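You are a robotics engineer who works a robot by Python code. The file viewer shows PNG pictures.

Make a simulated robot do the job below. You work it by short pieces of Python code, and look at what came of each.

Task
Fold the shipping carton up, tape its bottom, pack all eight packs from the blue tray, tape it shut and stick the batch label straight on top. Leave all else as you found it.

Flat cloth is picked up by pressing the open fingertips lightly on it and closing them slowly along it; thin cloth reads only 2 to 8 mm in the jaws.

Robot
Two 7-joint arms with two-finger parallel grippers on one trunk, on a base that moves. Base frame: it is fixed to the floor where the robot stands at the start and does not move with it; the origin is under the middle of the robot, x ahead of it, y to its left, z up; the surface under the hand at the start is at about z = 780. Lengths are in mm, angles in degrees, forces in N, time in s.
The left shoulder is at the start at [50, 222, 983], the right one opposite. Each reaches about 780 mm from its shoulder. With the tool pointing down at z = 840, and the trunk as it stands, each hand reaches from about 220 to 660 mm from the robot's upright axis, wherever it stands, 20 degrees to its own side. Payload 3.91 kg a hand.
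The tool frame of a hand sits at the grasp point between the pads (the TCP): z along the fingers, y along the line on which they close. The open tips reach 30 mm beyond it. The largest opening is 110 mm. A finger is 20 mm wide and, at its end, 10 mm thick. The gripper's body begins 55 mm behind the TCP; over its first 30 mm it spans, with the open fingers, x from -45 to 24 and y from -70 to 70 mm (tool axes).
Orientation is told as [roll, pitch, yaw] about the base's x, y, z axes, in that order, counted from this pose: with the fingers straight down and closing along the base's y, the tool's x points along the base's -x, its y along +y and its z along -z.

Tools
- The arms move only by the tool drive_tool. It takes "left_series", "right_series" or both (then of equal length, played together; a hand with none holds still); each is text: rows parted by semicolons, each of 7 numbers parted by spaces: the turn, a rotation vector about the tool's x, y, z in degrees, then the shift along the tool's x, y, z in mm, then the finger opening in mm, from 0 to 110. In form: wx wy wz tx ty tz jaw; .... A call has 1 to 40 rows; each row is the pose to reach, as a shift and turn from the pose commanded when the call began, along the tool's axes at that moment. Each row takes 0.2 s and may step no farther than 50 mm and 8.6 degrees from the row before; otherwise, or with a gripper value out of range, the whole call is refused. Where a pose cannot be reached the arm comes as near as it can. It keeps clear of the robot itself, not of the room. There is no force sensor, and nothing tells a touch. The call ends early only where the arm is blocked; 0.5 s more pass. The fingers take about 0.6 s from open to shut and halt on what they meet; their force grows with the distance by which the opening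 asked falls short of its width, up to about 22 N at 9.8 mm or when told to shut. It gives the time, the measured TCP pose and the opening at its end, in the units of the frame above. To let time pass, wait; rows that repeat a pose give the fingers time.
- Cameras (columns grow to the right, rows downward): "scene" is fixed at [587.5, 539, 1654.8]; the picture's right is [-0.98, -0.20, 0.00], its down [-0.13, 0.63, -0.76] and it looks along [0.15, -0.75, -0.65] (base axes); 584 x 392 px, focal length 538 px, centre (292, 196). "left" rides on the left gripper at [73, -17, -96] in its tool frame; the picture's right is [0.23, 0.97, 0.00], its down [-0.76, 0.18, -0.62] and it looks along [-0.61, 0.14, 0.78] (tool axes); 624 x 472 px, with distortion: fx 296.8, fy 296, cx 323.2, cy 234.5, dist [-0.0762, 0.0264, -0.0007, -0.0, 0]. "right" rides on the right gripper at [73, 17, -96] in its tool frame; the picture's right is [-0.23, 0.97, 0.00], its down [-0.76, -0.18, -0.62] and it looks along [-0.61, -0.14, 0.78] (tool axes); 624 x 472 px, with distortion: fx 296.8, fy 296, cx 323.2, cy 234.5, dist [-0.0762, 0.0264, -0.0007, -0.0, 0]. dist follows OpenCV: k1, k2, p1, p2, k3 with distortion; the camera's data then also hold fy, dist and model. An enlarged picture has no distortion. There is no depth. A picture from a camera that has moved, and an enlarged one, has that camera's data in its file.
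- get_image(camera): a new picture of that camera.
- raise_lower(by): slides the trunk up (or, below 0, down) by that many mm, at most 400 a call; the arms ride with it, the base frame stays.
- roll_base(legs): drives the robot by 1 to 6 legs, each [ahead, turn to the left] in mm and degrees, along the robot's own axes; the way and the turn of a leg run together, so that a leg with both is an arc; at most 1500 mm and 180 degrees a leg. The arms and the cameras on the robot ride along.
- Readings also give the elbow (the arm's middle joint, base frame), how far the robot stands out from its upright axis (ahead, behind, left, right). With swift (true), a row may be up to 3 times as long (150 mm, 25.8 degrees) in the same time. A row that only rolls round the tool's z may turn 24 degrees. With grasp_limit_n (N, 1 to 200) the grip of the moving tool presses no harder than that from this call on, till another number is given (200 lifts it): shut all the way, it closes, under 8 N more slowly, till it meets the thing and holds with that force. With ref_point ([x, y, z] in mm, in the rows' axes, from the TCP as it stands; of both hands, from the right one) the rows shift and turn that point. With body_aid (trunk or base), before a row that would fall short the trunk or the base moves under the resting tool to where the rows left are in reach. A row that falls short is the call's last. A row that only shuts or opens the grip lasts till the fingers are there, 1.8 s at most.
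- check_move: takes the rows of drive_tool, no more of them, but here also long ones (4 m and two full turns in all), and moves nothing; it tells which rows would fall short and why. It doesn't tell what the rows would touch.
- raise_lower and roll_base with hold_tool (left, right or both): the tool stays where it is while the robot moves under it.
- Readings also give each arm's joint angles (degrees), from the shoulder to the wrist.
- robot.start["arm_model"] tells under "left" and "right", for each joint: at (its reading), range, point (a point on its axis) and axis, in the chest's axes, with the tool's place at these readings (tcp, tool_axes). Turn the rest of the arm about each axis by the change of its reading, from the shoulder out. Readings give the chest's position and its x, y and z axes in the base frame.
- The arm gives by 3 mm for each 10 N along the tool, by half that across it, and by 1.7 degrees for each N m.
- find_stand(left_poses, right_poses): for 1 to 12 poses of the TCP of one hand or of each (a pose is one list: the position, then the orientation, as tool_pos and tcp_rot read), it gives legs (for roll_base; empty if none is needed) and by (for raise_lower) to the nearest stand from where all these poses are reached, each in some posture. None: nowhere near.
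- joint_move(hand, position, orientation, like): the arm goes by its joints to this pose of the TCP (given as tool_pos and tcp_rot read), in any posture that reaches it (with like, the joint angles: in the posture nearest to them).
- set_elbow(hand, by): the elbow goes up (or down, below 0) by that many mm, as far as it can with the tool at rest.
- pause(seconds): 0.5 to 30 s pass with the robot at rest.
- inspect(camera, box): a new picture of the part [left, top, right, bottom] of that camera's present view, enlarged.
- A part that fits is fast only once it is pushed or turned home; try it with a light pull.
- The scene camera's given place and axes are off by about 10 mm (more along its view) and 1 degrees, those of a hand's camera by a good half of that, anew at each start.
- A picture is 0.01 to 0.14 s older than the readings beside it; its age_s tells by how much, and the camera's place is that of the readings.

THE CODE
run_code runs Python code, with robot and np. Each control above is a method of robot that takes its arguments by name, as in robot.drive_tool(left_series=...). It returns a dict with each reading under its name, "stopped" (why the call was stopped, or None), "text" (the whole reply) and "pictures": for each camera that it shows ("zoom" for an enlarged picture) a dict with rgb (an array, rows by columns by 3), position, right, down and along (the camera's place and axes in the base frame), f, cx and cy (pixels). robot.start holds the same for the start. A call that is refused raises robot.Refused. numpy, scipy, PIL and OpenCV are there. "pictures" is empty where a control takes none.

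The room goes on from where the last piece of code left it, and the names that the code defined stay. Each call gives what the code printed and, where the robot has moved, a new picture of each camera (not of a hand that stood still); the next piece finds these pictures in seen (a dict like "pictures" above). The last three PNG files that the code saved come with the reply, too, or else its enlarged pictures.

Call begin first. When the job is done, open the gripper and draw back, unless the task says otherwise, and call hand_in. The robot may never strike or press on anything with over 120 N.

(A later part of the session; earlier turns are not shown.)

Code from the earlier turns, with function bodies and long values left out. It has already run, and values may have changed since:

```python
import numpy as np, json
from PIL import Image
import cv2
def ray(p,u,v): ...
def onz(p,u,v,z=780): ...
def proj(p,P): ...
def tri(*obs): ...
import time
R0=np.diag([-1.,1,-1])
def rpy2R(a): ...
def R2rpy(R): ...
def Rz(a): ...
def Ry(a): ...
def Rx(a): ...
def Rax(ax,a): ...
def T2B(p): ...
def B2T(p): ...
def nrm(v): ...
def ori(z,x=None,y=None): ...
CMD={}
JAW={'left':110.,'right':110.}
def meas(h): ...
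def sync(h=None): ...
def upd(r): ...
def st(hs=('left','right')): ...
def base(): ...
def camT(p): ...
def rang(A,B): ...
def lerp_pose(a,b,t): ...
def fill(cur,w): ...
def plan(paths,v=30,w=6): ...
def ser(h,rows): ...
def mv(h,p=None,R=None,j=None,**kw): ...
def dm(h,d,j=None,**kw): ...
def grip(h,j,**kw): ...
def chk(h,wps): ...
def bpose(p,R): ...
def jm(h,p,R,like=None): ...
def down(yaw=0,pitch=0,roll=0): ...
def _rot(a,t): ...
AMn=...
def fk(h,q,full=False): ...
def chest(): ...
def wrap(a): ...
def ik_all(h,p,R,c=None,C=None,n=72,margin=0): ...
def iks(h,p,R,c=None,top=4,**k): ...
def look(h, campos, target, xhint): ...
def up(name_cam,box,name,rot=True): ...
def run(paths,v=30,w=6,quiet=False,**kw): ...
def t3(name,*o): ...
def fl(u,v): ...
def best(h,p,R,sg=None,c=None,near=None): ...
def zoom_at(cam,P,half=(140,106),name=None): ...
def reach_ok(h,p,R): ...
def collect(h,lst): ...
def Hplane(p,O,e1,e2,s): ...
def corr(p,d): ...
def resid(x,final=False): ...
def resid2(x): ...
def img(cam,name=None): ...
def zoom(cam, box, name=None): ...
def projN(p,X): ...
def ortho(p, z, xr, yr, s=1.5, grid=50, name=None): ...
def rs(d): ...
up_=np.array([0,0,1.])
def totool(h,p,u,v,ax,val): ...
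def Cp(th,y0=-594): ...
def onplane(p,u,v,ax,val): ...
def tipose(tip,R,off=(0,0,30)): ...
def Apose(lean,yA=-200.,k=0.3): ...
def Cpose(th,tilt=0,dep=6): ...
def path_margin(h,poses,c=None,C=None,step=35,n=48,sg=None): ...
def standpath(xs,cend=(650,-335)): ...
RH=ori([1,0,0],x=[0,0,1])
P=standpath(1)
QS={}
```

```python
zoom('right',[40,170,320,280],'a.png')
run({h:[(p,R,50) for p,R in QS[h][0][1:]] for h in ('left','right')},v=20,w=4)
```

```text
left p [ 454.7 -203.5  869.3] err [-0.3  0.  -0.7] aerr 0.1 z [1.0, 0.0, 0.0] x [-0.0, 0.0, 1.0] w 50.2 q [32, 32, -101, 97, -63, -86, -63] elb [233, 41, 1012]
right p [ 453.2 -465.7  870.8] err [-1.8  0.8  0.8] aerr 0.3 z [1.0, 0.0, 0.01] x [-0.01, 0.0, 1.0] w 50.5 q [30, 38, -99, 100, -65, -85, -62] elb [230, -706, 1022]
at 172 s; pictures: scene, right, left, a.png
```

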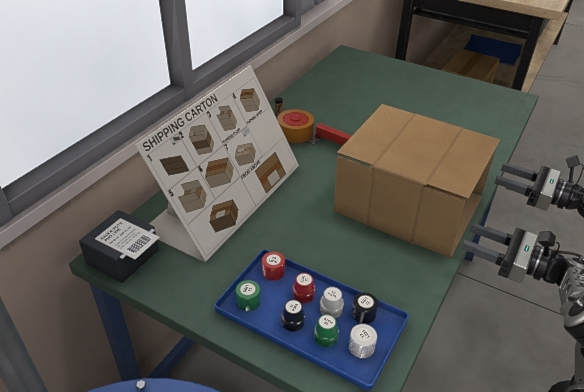

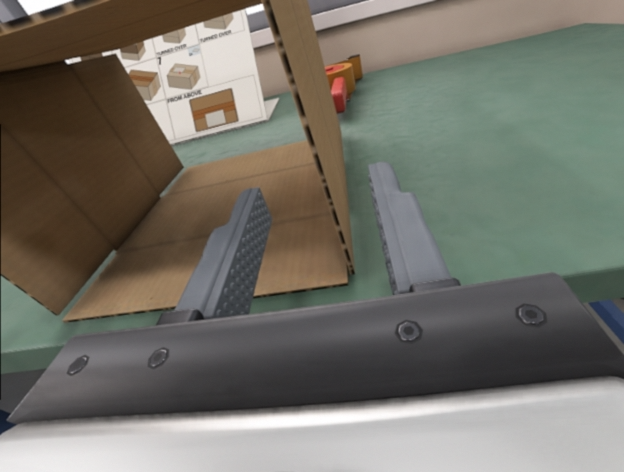

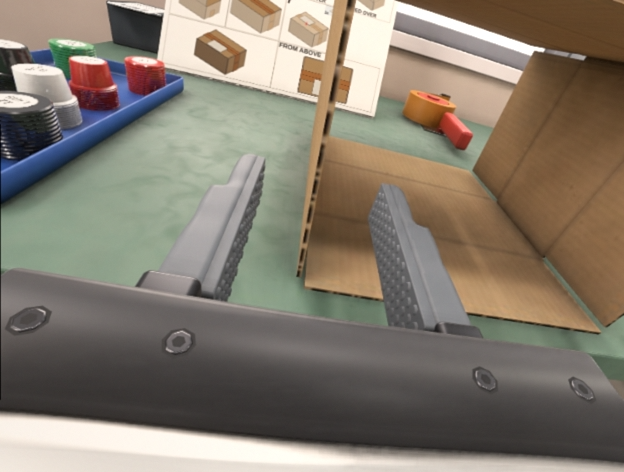

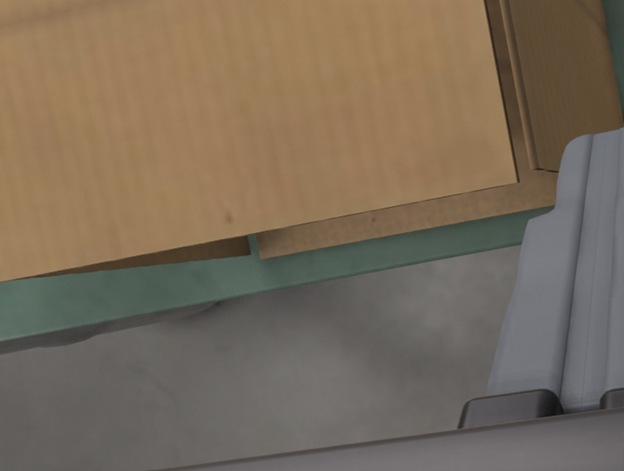

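```python
ir=img('right'); il=img('left')
t3('R flap bottom',(ir,352,274),(il,606,325)); t3('L flap bottom',(il,300,277),(ir,58,316))
t3('bottom flap R',(ir,346,284),(il,598,333)); t3('bottom flap L',(il,305,288),(ir,65,321))
print(onplane(ir,270,5,0,507),onplane(ir,310,150,0,507),onplane(il,348,5,0,507),onplane(il,324,140,0,507))
```

```text
R flap bottom [ 508.6 -472.6  787.4] [0.2, 0.2]
L flap bottom [ 507.6 -208.2  786.4] [0.1, 0.1]
bottom flap R [ 504.8 -467.   781.1] [0.5, 0.5]
bottom flap L [ 504.7 -213.2  780.7] [0.7, 0.7]
[ 507.  -466.   948.3] [ 507.  -466.4  884.5] [ 507.  -197.9  938.5] [ 507.  -201.6  884. ]
at 172 s; pictures: none, as the robot has not moved
```

```python
run({'left':[([455,-203.5,870.5],RH,30),([535,-203.5,870.5],)],'right':[([455,-468.5,870.5],RH,30),([535,-468.5,870.5],)]},v=15)
run({'left':[(None,None,j) for j in (20,12,8,0,0)],'right':[(None,None,j) for j in (20,12,8,0,0)]})
def standpath(cend=(650,-336)):
    out={'left':[],'right':[]}
    for a in np.linspace(0,90,19):
        Q=Ry(a); cz=780+152.5*np.sin(np.radians(a))+90.5*np.cos(np.radians(a))+15
        cc=np.array([657+(cend[0]-657)*a/90,-336+(cend[1]+336)*a/90,cz])
        for h,s in (('left',1),('right',-1)):
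            out[h].append((cc+Q@np.array([535-657,132.5*s,0]),Q@RH))
    return out
P=standpath()
for h in P: chk(h,P[h])
```

```text
left p [ 534.4 -204.4  869.7] err [-0.6 -0.9 -0.8] aerr 0.4 z [1.0, 0.0, 0.01] x [-0.01, 0.0, 1.0] w 30.2 q [37, 29, -96, 86, -58, -76, -60] elb [262, 26, 1021]
right p [ 533.6 -467.3  868.9] err [-1.4  1.2 -1.6] aerr 0.4 z [1.0, -0.0, -0.0] x [0.0, 0.01, 1.0] w 29.5 q [37, 34, -95, 89, -59, -75, -58] elb [261, -690, 1029]
left p [ 534.6 -203.2  870.8] err [-0.4  0.3  0.3] aerr 0.4 z [1.0, 0.01, -0.0] x [0.0, -0.0, 1.0] w 3.0 q [38, 29, -96, 87, -58, -76, -60] elb [262, 26, 1024]
right p [ 533.3 -466.9  869.1] err [-1.7  1.6 -1.4] aerr 0.1 z [1.0, -0.0, -0.0] x [0.0, 0.0, 1.0] w 3.4 q [36, 34, -95, 89, -59, -75, -58] elb [259, -692, 1030]
every row is in reach
every row is in reach
at 175 s; pictures: scene, right, left
```

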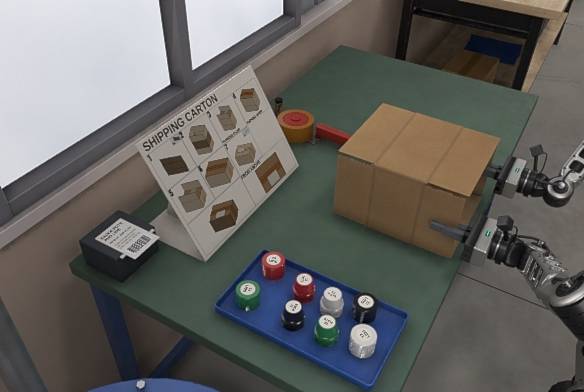

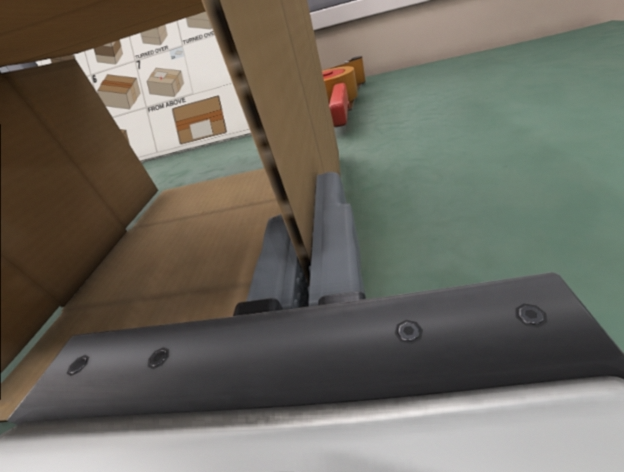

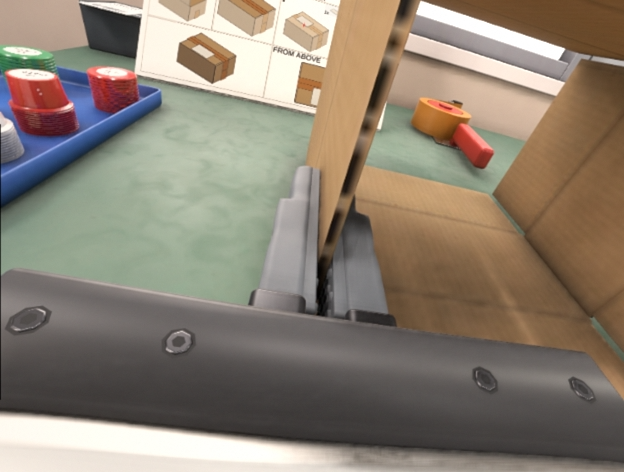

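```python
run({h:P[h][:10] for h in P},v=12,w=3)
```

```text
left p [ 566.2 -203.  1052.4] err [-1.   0.5 -0.7] aerr 0.3 z [0.71, -0.0, -0.71] x [0.71, 0.0, 0.71] w 3.0 q [66, 37, -73, 115, 31, -85, -109] elb [331, 65, 1142]
right p [ 567.1 -467.  1052.7] err [-0.2  1.5 -0.4] aerr 0.3 z [0.71, 0.0, -0.71] x [0.71, 0.0, 0.71] w 3.4 q [68, 43, -74, 117, 33, -82, -108] elb [323, -734, 1157]
at 180 s; pictures: scene, right, left
```

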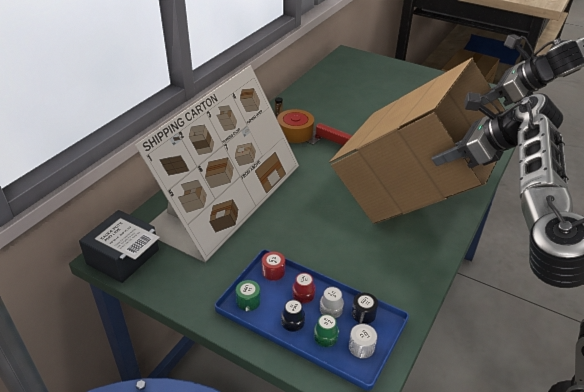

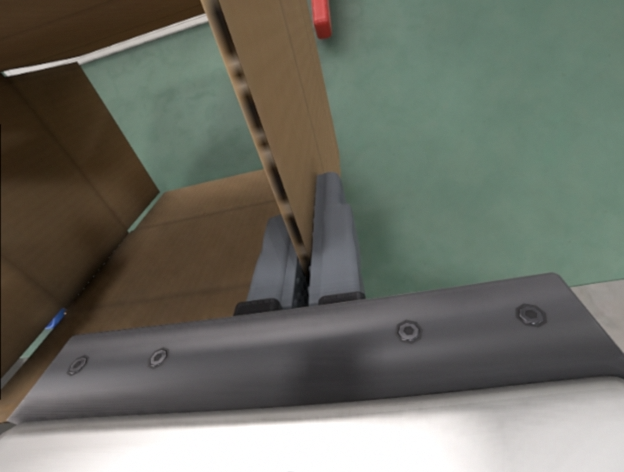

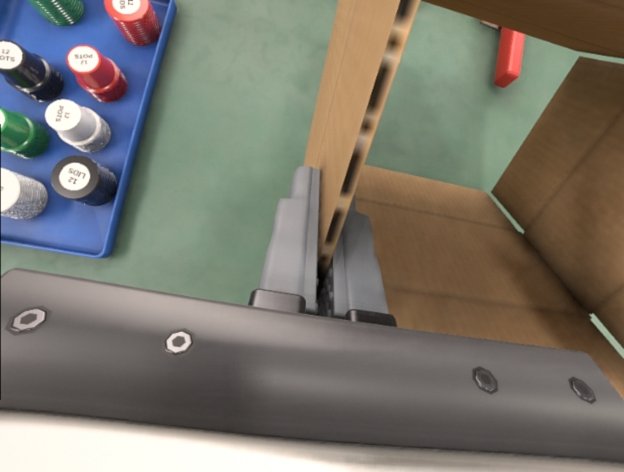

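```python
run({h:P[h][10:] for h in P},v=12,w=3)
run({h:[(CMD[h][0]+[0,0,-13],)] for h in P},v=4)
s3=zoom('scene',[320,40,560,270],'a.png')
```

```text
left p [ 649.3 -204.4 1070.6] err [-0.7 -0.9  1.1] aerr 0.2 z [0.0, -0.0, -1.0] x [1.0, 0.0, 0.0] w 3.0 q [84, 9, -66, 44, 69, -101, -148] elb [396, -68, 1212]
right p [ 649.5 -468.3 1070. ] err [-0.5  0.2  0.5] aerr 0.3 z [0.0, 0.0, -1.0] x [1.0, 0.0, 0.0] w 3.4 q [84, 15, -69, 50, 73, -100, -148] elb [398, -602, 1214]
left p [ 649.5 -203.6 1057. ] err [-0.5 -0.1  0.5] aerr 0.3 z [0.0, -0.01, -1.0] x [1.0, 0.0, 0.0] w 3.0 q [82, 9, -66, 45, 69, -99, -148] elb [394, -70, 1204]
right p [ 648.5 -467.  1056.2] err [-1.5  1.5 -0.3] aerr 0.3 z [0.0, 0.0, -1.0] x [1.0, 0.0, 0.0] w 3.4 q [82, 16, -69, 50, 72, -99, -148] elb [399, -602, 1207]
at 185 s; pictures: scene, right, left, a.png
```

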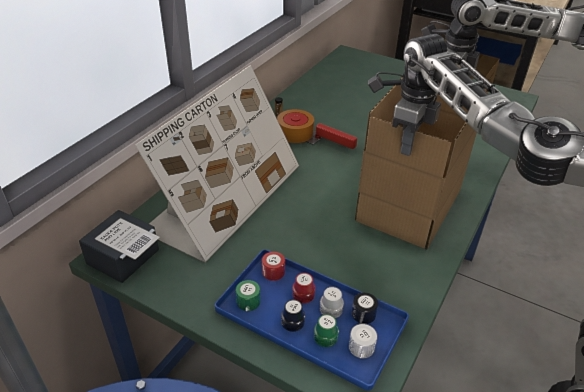

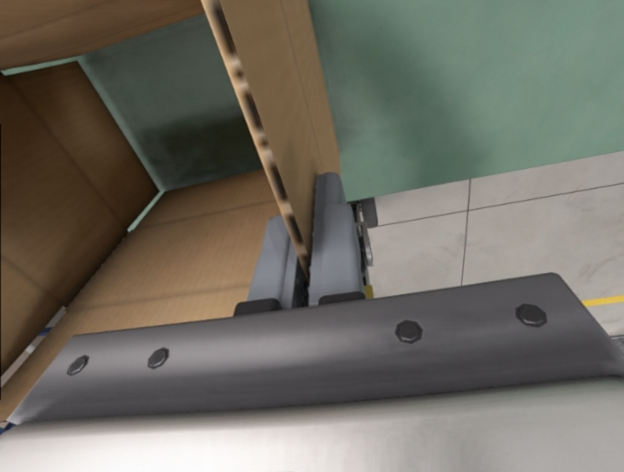

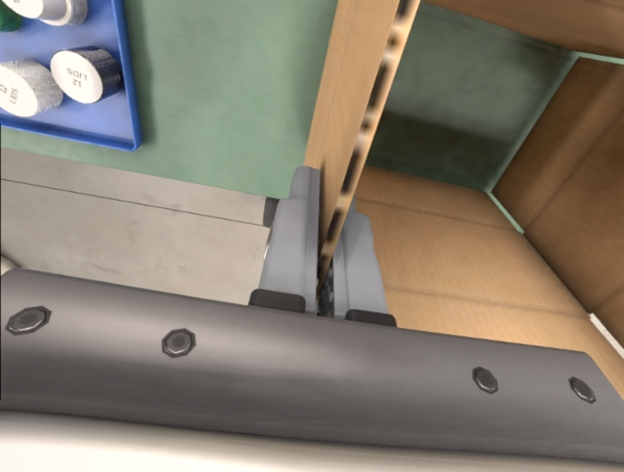

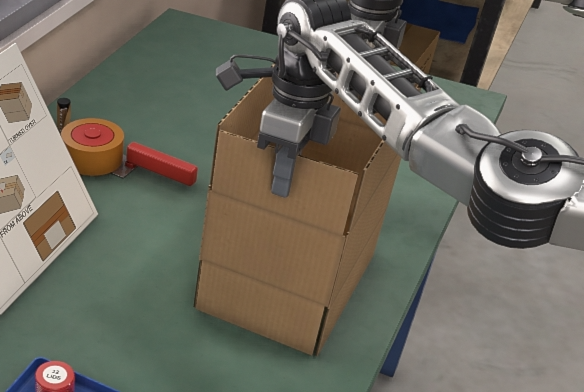

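```python
run({h:[(CMD[h][0]+[0,0,-2],),(None,None,12),(None,None,24),(None,None,24)] for h in P},v=4,quiet=True)
run({h:[(CMD[h][0]+[0,0,80],),(CMD[h][0]+[-110,0,100],)] for h in P},v=15)
upd(robot.roll_base(legs=[[120,0]])); sync(); base()
s3=zoom('scene',[320,40,560,270],'a.png')
```

```text
left p [ 540.  -203.2 1153.2] err [ 0.   0.3 -1.3] aerr 0.2 z [-0.0, 0.0, -1.0] x [1.0, 0.0, -0.0] w 23.8 q [97, 27, -80, 84, 95, -104, -123] elb [372, 21, 1274]
right p [ 538.  -467.7 1154.9] err [-2.   0.8  0.4] aerr 0.2 z [0.0, 0.0, -1.0] x [1.0, 0.0, 0.0] w 24.2 q [96, 33, -79, 87, 95, -104, -124] elb [366, -689, 1273]
base T [ 169.5 -321. ] hd 0.3 chest [ 172.7 -320.7 1238.3] trunk [-480.0, 2.0] out [587.0, 293.0, 407.0, 434.0] t 191.3
at 191 s; pictures: scene, right, left, a.png
```

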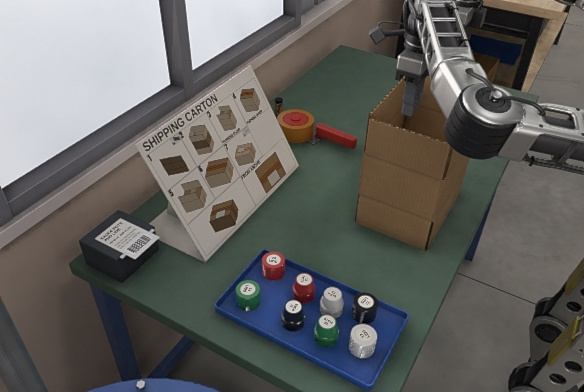

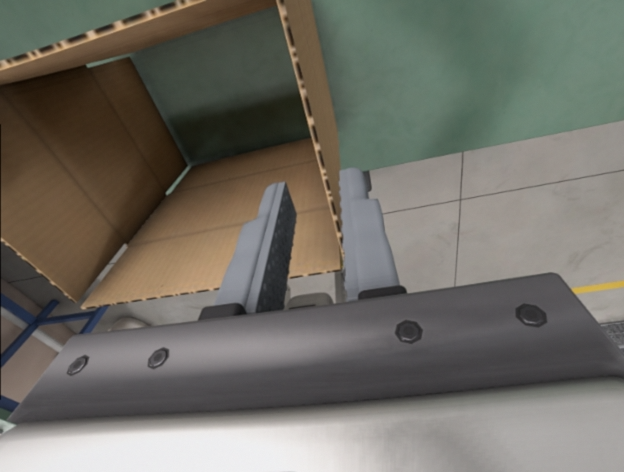

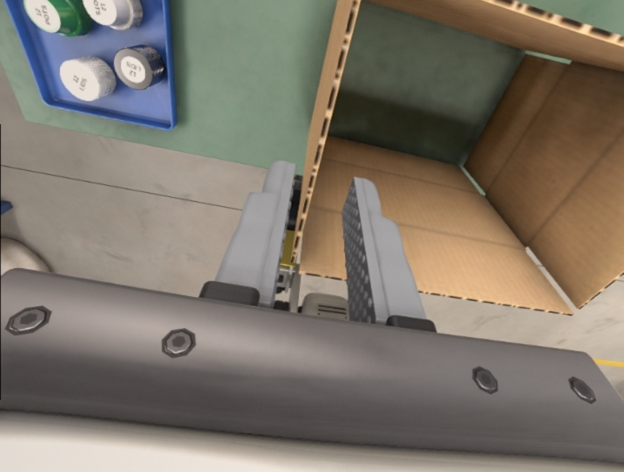

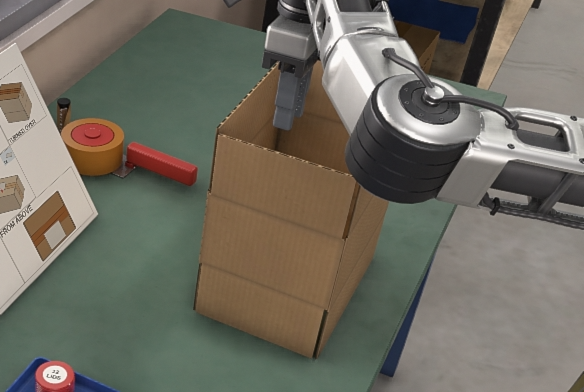

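```python
ir=img('right'); il=img('left')
t3('near major L',(ir,85,305),(il,302,273)); t3('near major R',(ir,340,270),(il,573,314))
t3('Lminor near',(ir,78,302),(il,297,262)); t3('Rminor near',(ir,342,250),(il,581,308))
print('scene',onz(s3,221,134,1083),onz(s3,354,175,1083),onz(s3,198,311,783),onz(s3,312,355,783),onplane(s3,212,191,1,-202),onplane(s3,345,236,1,-202),onplane(s3,203,262,1,-202),onplane(s3,326,307,1,-202))
def draw(p,segs,name=None,col=(0,255,0),im=None):
    im=p['rgb'].copy() if im is None else im
    for a,b in segs:
        uv=projN(p,np.linspace(a,b,10)); 
        if (np.abs(uv)<3000).all(): cv2.polylines(im,[np.round(uv*8).astype(np.int32)],False,col,1,cv2.LINE_AA,3)
    if name: Image.fromarray(im).save(name)
    return im
def boxsegs(cx,cy,yaw,zs,L=268,W=181):
    # yaw: direction of the long side from +X
    Q=Rz(yaw); cs=[np.array([cx,cy,0])+Q@np.array([a*L/2,b*W/2,0]) for a,b in ((1,1),(1,-1),(-1,-1),(-1,1))]; s=[]
    for i in range(4):
        for z in zs: s.append((cs[i]+[0,0,z],cs[(i+1)%4]+[0,0,z]))
        s.append((cs[i]+[0,0,zs[0]],cs[i]+[0,0,zs[-1]]))
    return s
sg=boxsegs(650,-336,90,[780,872,993,1085]); draw(s3,sg,'a.png'); draw(il,sg,'b.png'); draw(ir,sg,'c.png');
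```

```text
near major L [ 559.7 -210.3 1080.7] [1.2, 1.2]
near major R [ 564.1 -461.8 1084.1] [0.6, 0.6]
Lminor near [ 565.4 -204.8 1078.3] [0.8, 0.8]
Rminor near [ 574.4 -466.  1079.1] [3.6, 3.6]
scene [ 732.  -193.5 1083. ] [ 565.4 -193.6 1083. ] [ 736.5 -201.3  783. ] [ 565.8 -203.2  783. ] [ 737.8 -202.   991.4] [ 560.5 -202.   991. ] [ 738.2 -202.   872.7] [ 562.5 -202.   873.7]
at 191 s; pictures: a.png, b.png, c.png
```

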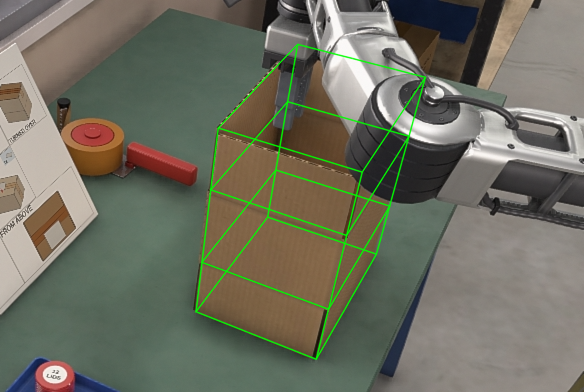

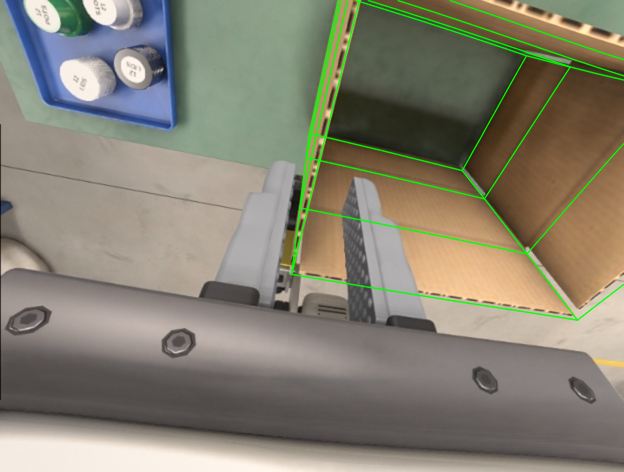

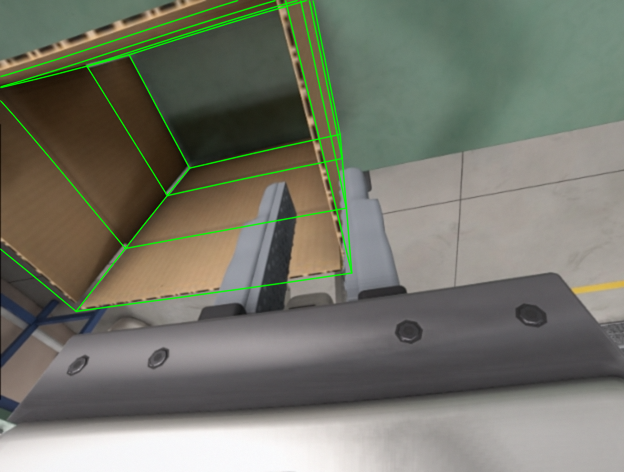

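```python
def contact(S,n,R,half=(10,10)):
    # TCP such that the tip (box) just touches the plane through S with push direction n, tip centre over S
    n=nrm(n); nt=R.T@n; ext=abs(nt[0])*half[0]+abs(nt[1])*half[1]
    return np.array(S,float)-n*ext-R[:,2]*30
def foldpose(hinge,out,al,lam,r=70,gap=0,xsign=1):
    out=nrm(out); a=np.radians(al); l=np.radians(lam)
    along=np.cos(a)*up_-np.sin(a)*out; nout=np.cos(a)*out+np.sin(a)*up_
    R=ori(-np.cos(l)*up_-np.sin(l)*out,x=xsign*(np.cos(l)*out-np.sin(l)*up_))
    return contact(np.array(hinge,float)+along*r+nout*(1.5+gap),-nout,R),R
HL=np.array([650,-203.7,991.]); HR=np.array([650,-468.3,991.])
def mpath(als,gap=0): 
    return {'left':[foldpose(HL,[0,1,0],a,np.interp(a,[0,112],[35,8]),gap=gap)+(0,) for a in als],'right':[foldpose(HR,[0,-1,0],a,np.interp(a,[0,112],[35,8]),gap=gap)+(0,) for a in als]}
M0=mpath([0],20); pre={h:[(M0[h][0][0]+[0,0,80],M0[h][0][1],0),M0[h][0]] for h in M0}
M=mpath(np.arange(0,113,8))
for h in M: chk(h,pre[h]+M[h])
run(pre,v=20); run({h:M[h][:8] for h in M},v=8,w=3)
zoom('scene',[320,40,560,270],'a.png');
```

```text
every row is in reach
every row is in reach
left p [ 650.  -157.  1083.9] err [ 0.  -0.2 -1.7] aerr 0.4 z [-0.0, -0.58, -0.82] x [0.0, 0.82, -0.58] w 0.1 q [77, 50, -72, 93, 110, -75, -52] elb [419, 121, 1200]
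right p [ 650.1 -514.7 1085.1] err [ 0.1  0.5 -0.5] aerr 0.1 z [0.0, 0.57, -0.82] x [0.0, -0.82, -0.57] w 0.1 q [77, 56, -72, 93, 111, -76, -55] elb [408, -777, 1205]
left p [ 648.8 -247.4 1064.3] err [-1.2  1.3  3.2] aerr 0.3 z [0.01, -0.37, -0.93] x [-0.0, 0.93, -0.37] w 0.1 q [82, 33, -80, 92, 95, -78, -34] elb [479, 52, 1212]
right p [ 649.8 -423.5 1067. ] err [-0.2 -0.2  5.9] aerr 0.3 z [0.01, 0.37, -0.93] x [0.0, -0.93, -0.37] w 0.1 q [82, 40, -79, 94, 96, -79, -36] elb [467, -715, 1214]
at 200 s; pictures: scene, right, left, a.png
```

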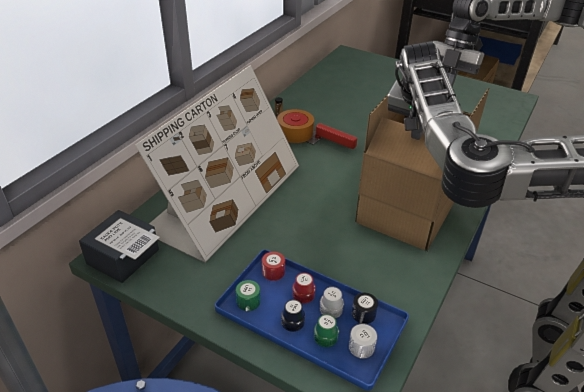

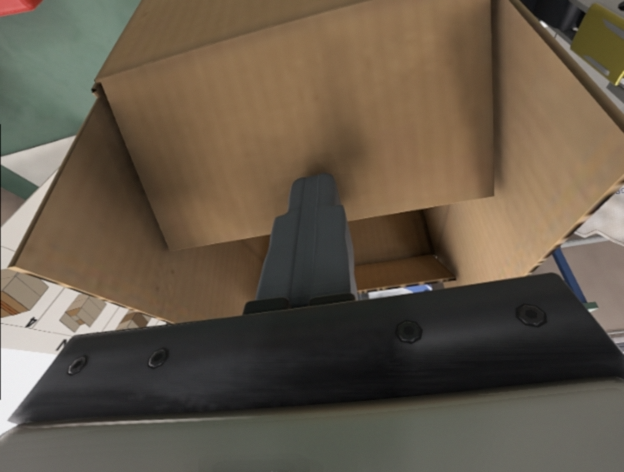

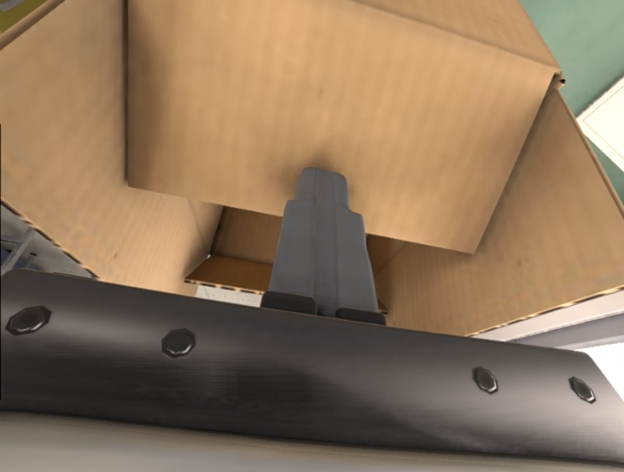

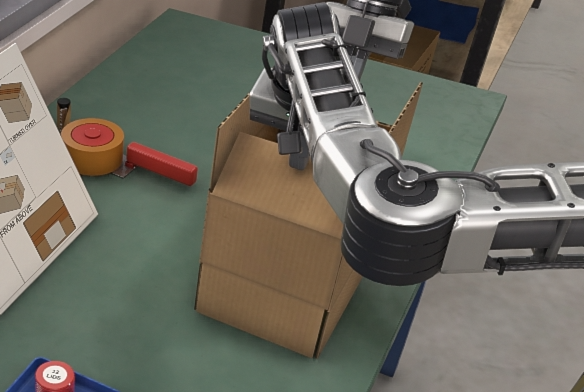

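```python
for i in range(8,15):
    run({h:[M[h][i]] for h in M},v=6,w=3,quiet=True); e=[meas(h)[0]-CMD[h][0] for h in M]; print(i*8,e)
    if max(x[2] for x in e)>9: break
zoom('scene',[320,40,560,270],'a.png');
```

```text
64 [array([-1.4,  1.1,  3.2]), array([0.3, 0.7, 5.7])]
72 [array([-0.5,  0.5,  3.3]), array([0.6, 1.9, 5.8])]
80 [array([-3.3, -0.1,  5.8]), array([0.5, 1. , 4.6])]
88 [array([-1.2,  1. ,  4.9]), array([-0.6,  2.2,  5.2])]
96 [array([-1.3, -0.5,  3.9]), array([-0.3,  2.9,  4.6])]
104 [array([-1. , -0.5,  3.6]), array([-0.6,  2.3,  3.6])]
112 [array([-0.9, -1. ,  3.5]), array([-0.2,  3.1,  4.9])]
at 205 s; pictures: scene, right, left, a.png
```

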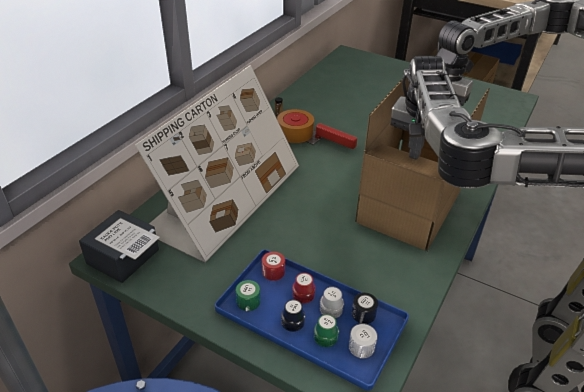

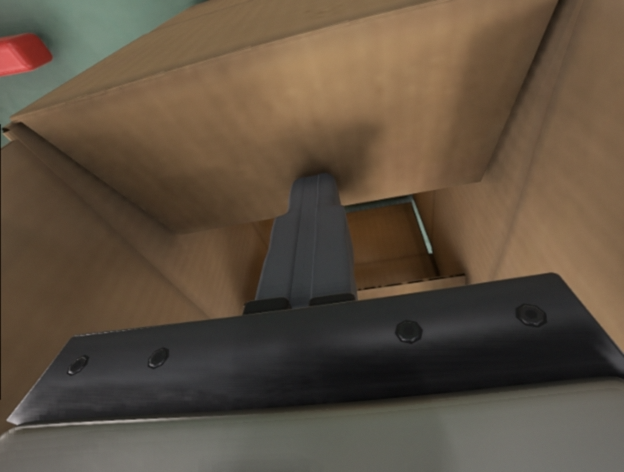

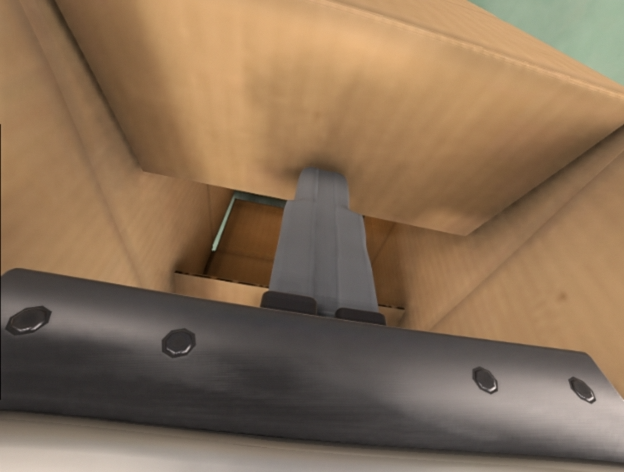

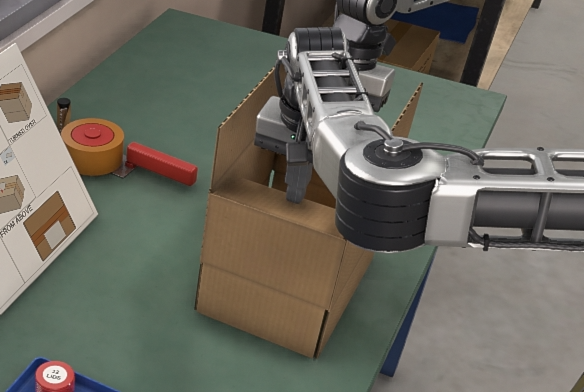

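```python
upd(robot.pause(seconds=2))
run({h:[M[h][13],M[h][12],M[h][11],(M[h][11][0]+[0,0,60],)] for h in M},v=8,w=3)
ir=img('right'); il=img('left'); zoom('scene',[320,40,560,270],'a.png');
```

```text
left p [ 650.2 -266.3 1086.2] err [0.2 0.1 0.1] aerr 0.1 z [0.0, -0.24, -0.97] x [-0.0, 0.97, -0.24] w 0.1 q [90, 27, -83, 88, 96, -84, -29] elb [494, 21, 1238]
right p [ 650.4 -405.1 1086.6] err [0.4 0.5 0.5] aerr 0.3 z [0.0, 0.24, -0.97] x [-0.01, -0.97, -0.24] w 0.1 q [89, 33, -82, 92, 96, -85, -30] elb [486, -689, 1237]
at 211 s; pictures: scene, right, left, a.png
```

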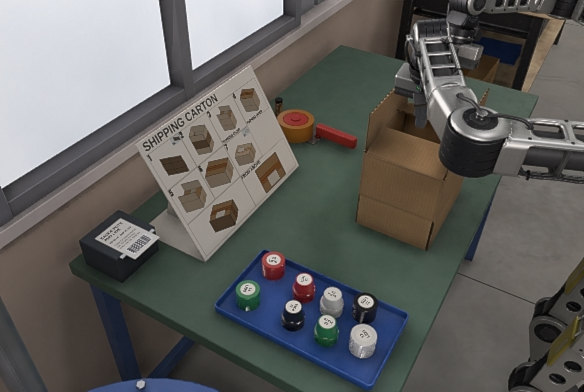

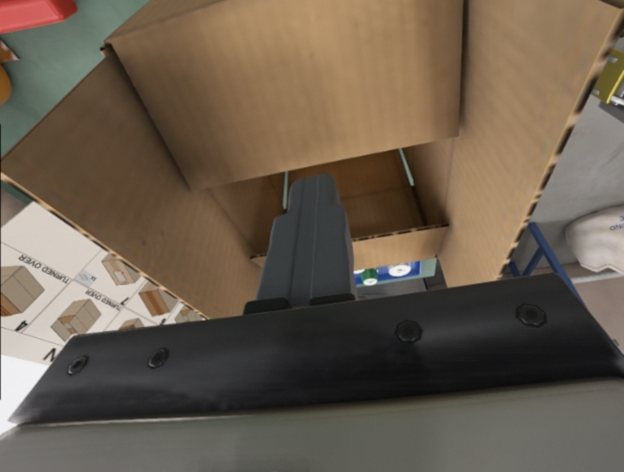

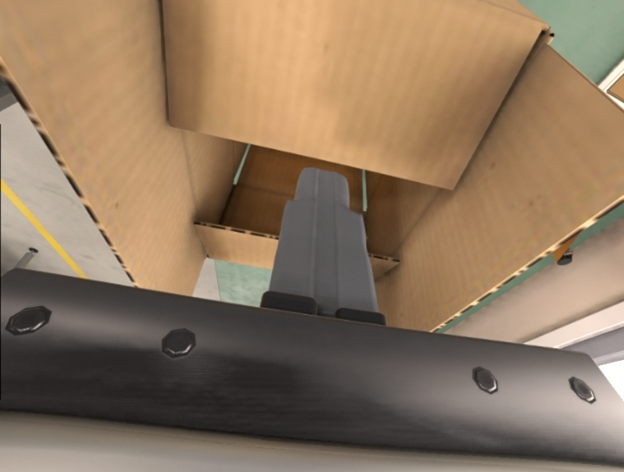

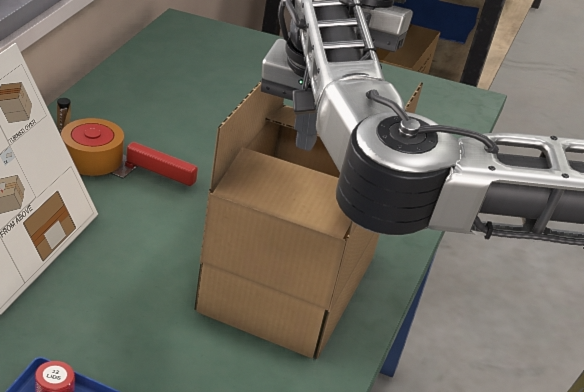

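```python
a=t3('Lflap near',(il,168,125),(ir,448,225)); b=t3('Lflap far',(il,453,189),(ir,251,257))
c=t3('Rflap near',(ir,457,136),(il,195,222)); d=t3('Rflap far',(ir,191,191),(il,399,260))
for p,H in ((a,HL),(b,HL),(c,HR),(d,HR)): print(np.degrees(np.arctan2(abs(p[1]-H[1]),p[2]-1.5-H[2])),np.hypot(p[1]-H[1],p[2]-H[2]))
```

```text
Lflap near [ 562.3 -289.  1009.8] [0.8, 0.8]
Lflap far [ 738.7 -289.7 1009.3] [0.4, 0.4]
Rflap near [ 566.6 -378.2 1008.8] [0.2, 0.2]
Rflap far [ 742.6 -379.2 1009. ] [1.4, 1.4]
78.53632758338824 87.38640966343698
78.97128534921548 87.94935606794671
79.76897634015089 91.8808493110204
79.53041291928093 90.91756829113179
at 211 s; pictures: none, as the robot has not moved
```

```python
M=mpath([78,86,94,102,110,116,122])
run(M,v=8,w=3); upd(robot.pause(seconds=2))
run({h:[M[h][5],M[h][4],M[h][3],M[h][2],(M[h][1][0]+[0,0,58],M[h][1][1])] for h in M},v=8,w=3)
ir=img('right'); il=img('left')
```

```text
left p [ 648.9 -263.7  989.4] err [-1.1 -0.6 -0.9] aerr 0.3 z [0.0, -0.14, -0.99] x [-0.0, 0.99, -0.14] w 0.1 q [81, 24, -89, 86, 86, -80, -28] elb [495, 8, 1198]
right p [ 650.  -407.   989.2] err [ 0.   1.9 -1.1] aerr 0.2 z [0.0, 0.14, -0.99] x [-0.0, -0.99, -0.14] w 0.1 q [81, 30, -88, 90, 86, -80, -30] elb [491, -673, 1195]
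left p [ 648.6 -264.3 1086.1] err [-1.4  1.6 -0.1] aerr 0.3 z [0.0, -0.25, -0.97] x [-0.0, 0.97, -0.25] w 0.1 q [88, 27, -82, 89, 95, -84, -29] elb [495, 22, 1236]
right p [ 650.5 -405.7 1084.3] err [ 0.5  0.4 -1.9] aerr 0.4 z [0.0, 0.25, -0.97] x [-0.01, -0.97, -0.25] w 0.1 q [88, 34, -82, 92, 96, -84, -30] elb [486, -687, 1235]
at 221 s; pictures: scene
```

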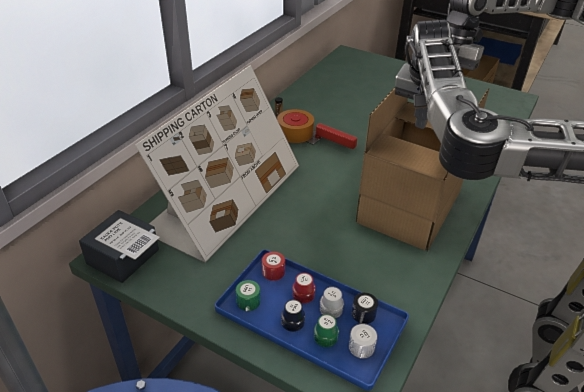

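```python
Image.fromarray(ir['rgb']).save('a.png'); Image.fromarray(il['rgb']).save('b.png')
```

```text
at 221 s; pictures: a.png, b.png
```

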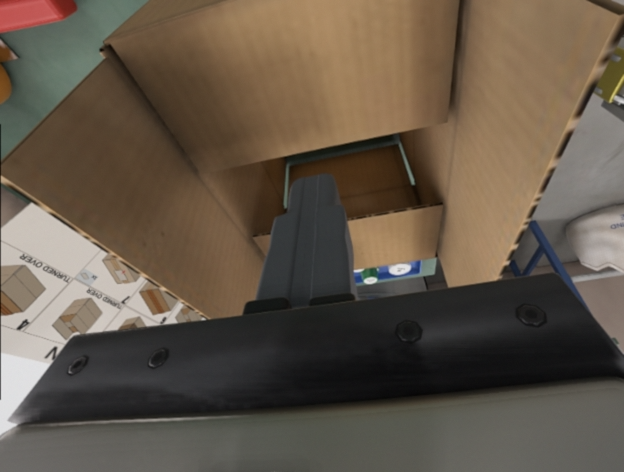

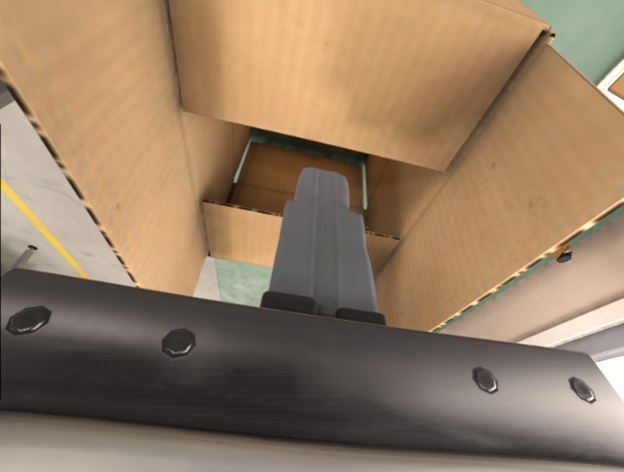

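```python
a=t3('Lflap near',(il,182,110),(ir,443,204)); b=t3('Lflap far',(il,445,171),(ir,253,235))
c=t3('Rflap near',(ir,448,121),(il,203,201)); d=t3('Rflap far',(ir,201,174),(il,399,239))
for p,H in ((a,HL),(b,HL),(c,HR),(d,HR)): print(np.degrees(np.arctan2(abs(p[1]-H[1]),p[2]-1.5-H[2])),np.hypot(p[1]-H[1],p[2]-H[2]))
# tape-gun kinematics survey: seam along X, right hand, pulled toward the robot
def gunR(gam,trav=(-1,0,0)):
    t=nrm(trav); g=np.radians(gam)
    u=-np.cos(g)*up_-np.sin(g)*t; v=-np.cos(g)*t+np.sin(g)*up_
    return np.array([u,v,np.cross(u,v)]).T
def graspG(beta,xs,u0=-200):
    b=np.radians(beta); z=np.array([np.sin(b),0,-np.cos(b)]); x=xs*np.array([np.cos(b),0,np.sin(b)])
    return np.array([u0,46,0.]),ori(z,x=x)
def tapeposes(cx,cy,top,trav,g0,g1,gr,hl=134):
    t=nrm(trav); c=np.array([cx,cy,top]); out=[]
    for s,z,g in [(-hl-11,-50,g0),(-hl-11,0,g0),(-hl,11,g0),(-hl/2,11,g0+(g1-g0)*0.2),(0,11,g0+(g1-g0)*0.5),(hl/2,11,g0+(g1-g0)*0.8),(hl,11,g1),(hl+11,0,g1),(hl+11,-50,g1)]:
        G=gunR(g,t); o=c+t*s+up_*z; out.append((o+G@gr[0],G@gr[1]))
    return out
print(gunR(0))
for beta in (0,30):
  for xs in (1,-1):
    for g0,g1 in ((-10,20),(-20,60)):
        gr=graspG(beta,xs); res=[]
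        for bx in (120,170,220):
            for by in (-380,-300,-220):
                for cz in (1050,1150,1235):
                    m,q=path_margin('right',tapeposes(630,-336,997,(-1,0,0),g0,g1,gr),np.array([bx,by,cz]),n=24,step=50); res.append((round(m),bx,by,cz))
        print(beta,xs,g0,g1,sorted(res)[::-1][:3])
```

```text
Lflap near [ 560.7 -293.6  988.3] [0.1, 0.1]
Lflap far [ 738.2 -294.2  986.9] [1.8, 1.8]
Rflap near [ 565.6 -377.5  988.2] [1.1, 1.1]
Rflap far [ 742.2 -377.3  988.1] [0.0, 0.0]
92.64180818686413 89.98344615196068
93.52887143809468 90.596180151163
92.70142287420562 90.82487731823527
92.74267736539264 91.02045607261182
[[ 0.  1.  0.]
 [-0.  0. -1.]
 [-1.  0.  0.]]
0 1 -10 20 [(-1, 220, -220, 1235), (-1, 220, -220, 1150), (-1, 220, -220, 1050)]
0 1 -20 60 [(-1, 220, -220, 1235), (-1, 220, -220, 1150), (-1, 220, -220, 1050)]
0 -1 -10 20 [(-1, 220, -220, 1235), (-1, 220, -220, 1150), (-1, 220, -220, 1050)]
0 -1 -20 60 [(-1, 220, -220, 1235), (-1, 220, -220, 1150), (-1, 220, -220, 1050)]
30 1 -10 20 [(-1, 220, -220, 1235), (-1, 220, -220, 1150), (-1, 220, -220, 1050)]
30 1 -20 60 [(-1, 220, -220, 1235), (-1, 220, -220, 1150), (-1, 220, -220, 1050)]
30 -1 -10 20 [(-1, 220, -220, 1235), (-1, 220, -220, 1150), (-1, 220, -220, 1050)]
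30 -1 -20 60 [(-1, 220, -220, 1235), (-1, 220, -220, 1150), (-1, 220, -220, 1050)]
at 221 s; pictures: none, as the robot has not moved
```

```python
def ikv(h,p,R,c,C=None,n=36):
    s=1 if h=='left' else -1
    if C is None: C=np.eye(3)
    p=C.T@(np.array(p,float)-c); R=C.T@R
    S=np.array([50,222.2*s,0]); W=p-R[:,2]*189.8; d=W-S; D=np.linalg.norm(d)
    u=np.array([20,0,-298.]); f=np.array([-20,0,-288.]); lu,lf=298.67,288.69; cg=(D*D-lu*lu-lf*lf)/(2*lu*lf)
    if abs(cg)>1: return None
    q4=np.arccos(cg)+0.0670+0.0693; R4=_rot([0,1,0],-q4); a=nrm(u+R4@f); b=d/D; ax=np.cross(a,b); Rb=_rot(nrm(ax),np.arctan2(np.linalg.norm(ax),a@b))
    psi=np.linspace(-np.pi,np.pi,n,endpoint=False)[:,None,None]; Kx=np.array([[0,-b[2],b[1]],[b[2],0,-b[0]],[-b[1],b[0],0]])
    Rs=(np.eye(3)+np.sin(psi)*Kx+(1-np.cos(psi))*(Kx@Kx))@Rb
    B=np.arcsin(np.clip(-Rs[:,1,2],-1,1)); A=np.arctan2(Rs[:,0,2],Rs[:,2,2]); G=np.arctan2(Rs[:,1,0],Rs[:,1,1])
    Rw=np.transpose(Rs@R4,(0,2,1))@(R@R0.T); b2=np.arccos(np.clip(Rw[:,2,2],-1,1)); a2=np.arctan2(Rw[:,1,2],Rw[:,0,2]); g2=np.arctan2(Rw[:,2,1],-Rw[:,2,0])
    Q=[];pi=np.pi
    for A_,B_,G_ in ((A,B,G),(A+pi,pi-B,G+pi)):
        for a_,b_,g_ in ((a2,b2,g2),(a2+pi,-b2,g2+pi)): Q.append(np.stack([-A_,s*B_,s*G_,0*A_+q4,s*a_,-b_,s*g_],1))
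    Q=wrap(np.degrees(np.vstack(Q))); E=np.tile(c+(S+Rs@u)@C.T,(4,1)); rg=AMn[h]['rg']; M=np.minimum((Q-rg[:,0]).min(1),(rg[:,1]-Q).min(1)); k=(M>0)&(Q[:,1]<100)
    return (Q[k],M[k],E[k]) if k.any() else None
def path_margin(h,poses,c=None,C=None,step=35,n=48,sg=None,zmin=850):
    if c is None: c,C=chest()
    prev=None; hist=[]
    for w_ in poses:
        o=ikv(h,w_[0],w_[1],c,C,n)
        if o is None: return -1,None
        Q,M,E=o; M=np.where(E[:,2]<zmin,-1,M)
        if sg: M=np.where(Q[:,5]*sg>=-5,M,-1)
        if prev is None: V=M; bp=None
        else:
            D=np.abs(Q[:,None]-prev[0][None]).max(2); S=np.where(D<step,prev[1][None]-D*1e-3,-1); bp=S.argmax(1); V=np.minimum(M,S.max(1))
        prev=(Q,V); hist.append((Q,bp))
    i=prev[1].argmax(); v=prev[1][i]; qs=[]
    for Q,bp in hist[::-1]:
        qs.append(Q[i])
        if bp is not None: i=bp[i]
    return v,np.array(qs[::-1])
t0=time.time()
for psi in (0,30,60,90):
  trav=Rz(-psi)@np.array([-1.,0,0])
  for beta,xs in ((0,1),(0,-1),(30,1),(30,-1)):
    o=[]
    for g0,g1 in ((-5,20),(-15,60)):
        gr=graspG(beta,xs); res=[]; TP=tapeposes(0,0,997,trav,g0,g1,gr)
        for d in (360,420,480,540):
            for lat in (-350,-275,-200,-125,-50):
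                for cz in (1000,1120,1235):
                    m,q=path_margin('right',TP,np.array([-d,-lat,cz]),n=24,step=55); res.append((round(m),d,lat,cz))
        o.append(sorted(res)[::-1][:2])
    print(psi,beta,xs,o)
print(time.time()-t0)
```

```text
0 0 1 [[(13, 360, -275, 1235), (13, 360, -275, 1120)], [(-1, 540, -50, 1235), (-1, 540, -50, 1120)]]
0 0 -1 [[(13, 360, -275, 1235), (13, 360, -275, 1120)], [(-1, 540, -50, 1235), (-1, 540, -50, 1120)]]
0 30 1 [[(5, 360, -275, 1235), (-1, 540, -50, 1235)], [(-1, 540, -50, 1235), (-1, 540, -50, 1120)]]
0 30 -1 [[(5, 360, -275, 1235), (-1, 540, -50, 1235)], [(-1, 540, -50, 1235), (-1, 540, -50, 1120)]]
30 0 1 [[(8, 480, -50, 1000), (5, 480, -125, 1000)], [(-1, 540, -50, 1235), (-1, 540, -50, 1120)]]
30 0 -1 [[(8, 480, -50, 1000), (5, 480, -125, 1000)], [(-1, 540, -50, 1235), (-1, 540, -50, 1120)]]
30 30 1 [[(17, 420, -50, 1000), (13, 360, -50, 1000)], [(10, 360, -50, 1000), (0, 360, -125, 1000)]]
30 30 -1 [[(17, 420, -50, 1000), (13, 360, -50, 1000)], [(10, 360, -50, 1000), (0, 360, -125, 1000)]]
60 0 1 [[(32, 540, -50, 1000), (25, 540, -50, 1120)], [(23, 540, -125, 1000), (17, 480, -125, 1000)]]
60 0 -1 [[(23, 540, -50, 1235), (22, 480, -50, 1000)], [(17, 540, -125, 1000), (17, 480, -125, 1000)]]
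60 30 1 [[(34, 540, -125, 1000), (31, 540, -50, 1120)], [(18, 540, -200, 1120), (14, 480, -200, 1000)]]
60 30 -1 [[(34, 540, -125, 1000), (31, 540, -50, 1120)], [(18, 540, -200, 1120), (14, 480, -200, 1000)]]
90 0 1 [[(34, 540, -200, 1000), (31, 540, -275, 1000)], [(32, 540, -275, 1000), (30, 540, -350, 1000)]]
90 0 -1 [[(31, 540, -200, 1000), (29, 540, -125, 1000)], [(22, 480, -275, 1000), (21, 540, -200, 1120)]]
90 30 1 [[(34, 540, -200, 1120), (34, 540, -275, 1120)], [(26, 540, -350, 1000), (22, 540, -350, 1120)]]
90 30 -1 [[(34, 540, -200, 1120), (34, 540, -275, 1120)], [(26, 540, -350, 1000), (22, 540, -350, 1120)]]
4.885753154754639
at 221 s; pictures: none, as the robot has not moved
```

```python
def majpose(h,al,cx,cy,hz,r=70,gap=0,yoff=22):
    s=1 if h=='left' else -1; out=np.array([s,0,0.]); a=np.radians(al)
    lam=np.interp(al,[0,90],[15,3] if h=='left' else [22,3])
    along=np.cos(a)*up_-np.sin(a)*out; nout=np.cos(a)*out+np.sin(a)*up_
    z=nrm(-np.tan(np.radians(lam))*out-np.tan(np.radians(28))*np.array([0,s,0])-up_)
    R=ori(z,x=[0,s,0])
    return contact(np.array([cx+89*s,cy+yoff*s,hz])+along*r+nout*(1.5+gap),-nout,R),R,0
BX,BY=651.5,-336
MJ={h:[majpose(h,a,BX,BY,994) for a in np.arange(0,91,10)] for h in ('left','right')}
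pre={}
for h in MJ:
    p,R,_=majpose(h,0,BX,BY,994,gap=18); pre[h]=[(CMD[h][0]*[1,1,0]+[0,0,1150],CMD[h][1],0),(p*[1,1,0]+[0,0,1150],R,0),(p,R,0)]
    chk(h,pre[h]+MJ[h]); print(path_margin(h,pre[h]+MJ[h],sg=-1)[0])
```

```text
left hand would fall short: row 2, 3, 4 (row 2: the arm is stretched; short by 25.0 mm and 3.0 degrees; another posture of the arm reaches the last pose; with body_aid the robot looks for a place from which the rows are in reach)
-1
every row is in reach
-1.0
at 221 s; pictures: scene
```

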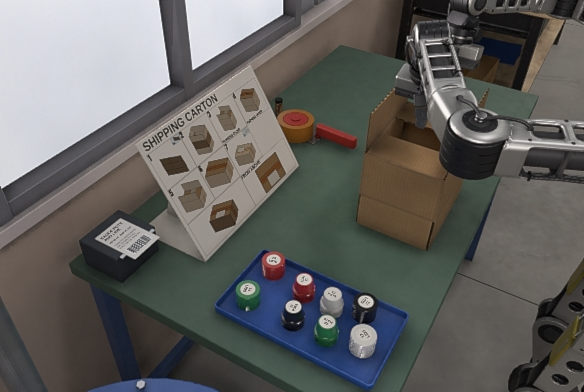

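```python
run({h:[(CMD[h][0]*[1,1,0]+[-30,0,1150],)] for h in MJ},v=15,quiet=True)
sc=img('scene'); 
for Y in (-420,-470): print(onplane(sc,548,318,1,Y),onplane(sc,560,292,1,Y),onplane(sc,583,266,1,Y))
r=upd(robot.roll_base(legs=[[50,0]])); sync(); base()
for h in MJ:
    p,R,_=majpose(h,0,BX,BY,994,gap=18); pre[h]=[(p*[1,1,0]+[0,0,1140],R,0),(p,R,0)]
    chk(h,pre[h]+MJ[h]); print(path_margin(h,pre[h]+MJ[h],sg=-1)[0])
```

```text
[ 246.3 -420.   501.2] [ 248.8 -420.   606.5] [ 229.8 -420.   714.6]
[ 240.3 -470.   449.8] [ 242.9 -470.   559.7] [ 223.  -470.   672.6]
base T [ 219.6 -321.1] hd 0.9 chest [ 222.5 -320.6 1242.8] trunk [-485.0, -2.0] out [504.0, 293.0, 414.0, 444.0] t 224.8
every row is in reach
25.912072443894022
right hand would fall short: row 1, 2 (row 1: joint 4 at its end (1 is at the shoulder); short by 7.0 mm and 1.0 degrees; another posture of the arm reaches the last pose; with body_aid the robot looks for a place from which the rows are in reach)
-1
at 225 s; pictures: scene, right, left
```

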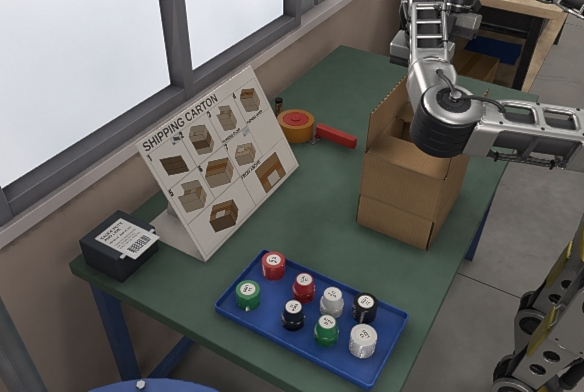

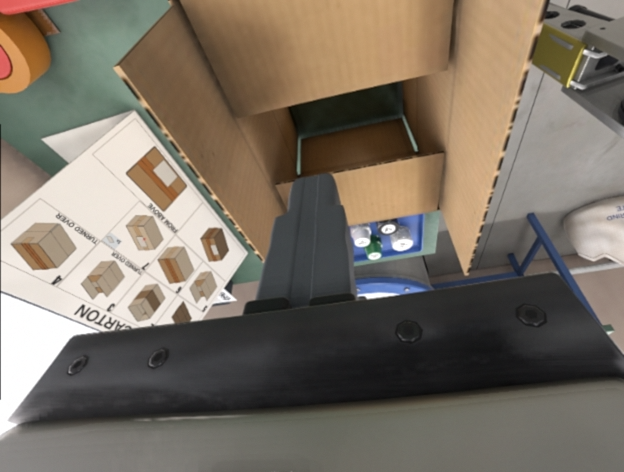

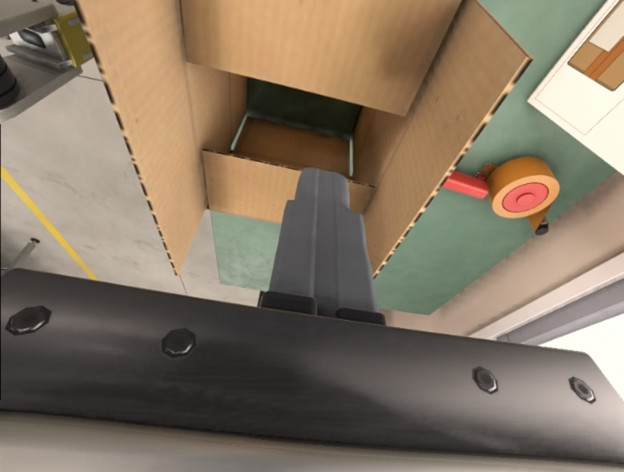

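```python
def majpose(h,al,cx,cy,hz,r=70,gap=0,yoff=22):
    s=1 if h=='left' else -1; out=np.array([s,0,0.]); a=np.radians(al)
    lam=np.interp(al,[0,90],[15,3] if h=='left' else [9,3])
    along=np.cos(a)*up_-np.sin(a)*out; nout=np.cos(a)*out+np.sin(a)*up_
    z=nrm(-np.tan(np.radians(lam))*out-np.tan(np.radians(28))*np.array([0,s,0])-up_)
    R=ori(z,x=[0,s,0])
    return contact(np.array([cx+89*s,cy+yoff*s,hz])+along*r+nout*(1.5+gap),-nout,R),R,0
MJ={h:[majpose(h,a,BX,BY,994) for a in np.arange(0,91,10)] for h in ('left','right')}
ok=True
for h in MJ:
    p,R,_=majpose(h,0,BX,BY,994,gap=15); pre[h]=[(p*[1,1,0]+[0,0,1140],R,0),(p,R,0)]
    ok&='every row' in chk(h,pre[h]+MJ[h])['text']
if ok:
    run(pre,v=15,w=4); zoom('scene',[320,40,560,270],'a.png')
    run({h:MJ[h][:6] for h in MJ},v=6,w=3); zoom('scene',[320,40,560,270],'b.png')
```

```text
every row is in reach
every row is in reach
left p [ 774.6 -300.3 1092.5] err [-0.1 -0.   2.7] aerr 0.2 z [-0.23, -0.46, -0.86] x [-0.11, 0.89, -0.44] w 0.1 q [86, 7, -73, 41, 105, -94, -52] elb [568, -78, 1224]
right p [ 529.4 -370.1 1092. ] err [-1.8  1.8  1.8] aerr 0.1 z [0.14, 0.46, -0.87] x [0.07, -0.89, -0.46] w 0.1 q [82, 47, -78, 139, 82, -71, 1] elb [494, -746, 1220]
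left p [ 698.8 -299.8 1077.5] err [1.2 0.2 4. ] aerr 0.9 z [-0.12, -0.46, -0.88] x [-0.06, 0.89, -0.46] w 0.1 q [80, 24, -75, 82, 101, -80, -33] elb [545, 7, 1204]
right p [ 603.2 -371.8 1077.1] err [-3.3  0.2  3.3] aerr 0.6 z [0.08, 0.47, -0.88] x [0.05, -0.88, -0.46] w 0.1 q [80, 44, -78, 121, 88, -70, -16] elb [500, -730, 1207]
at 232 s; pictures: scene, right, left, a.png, b.png
```

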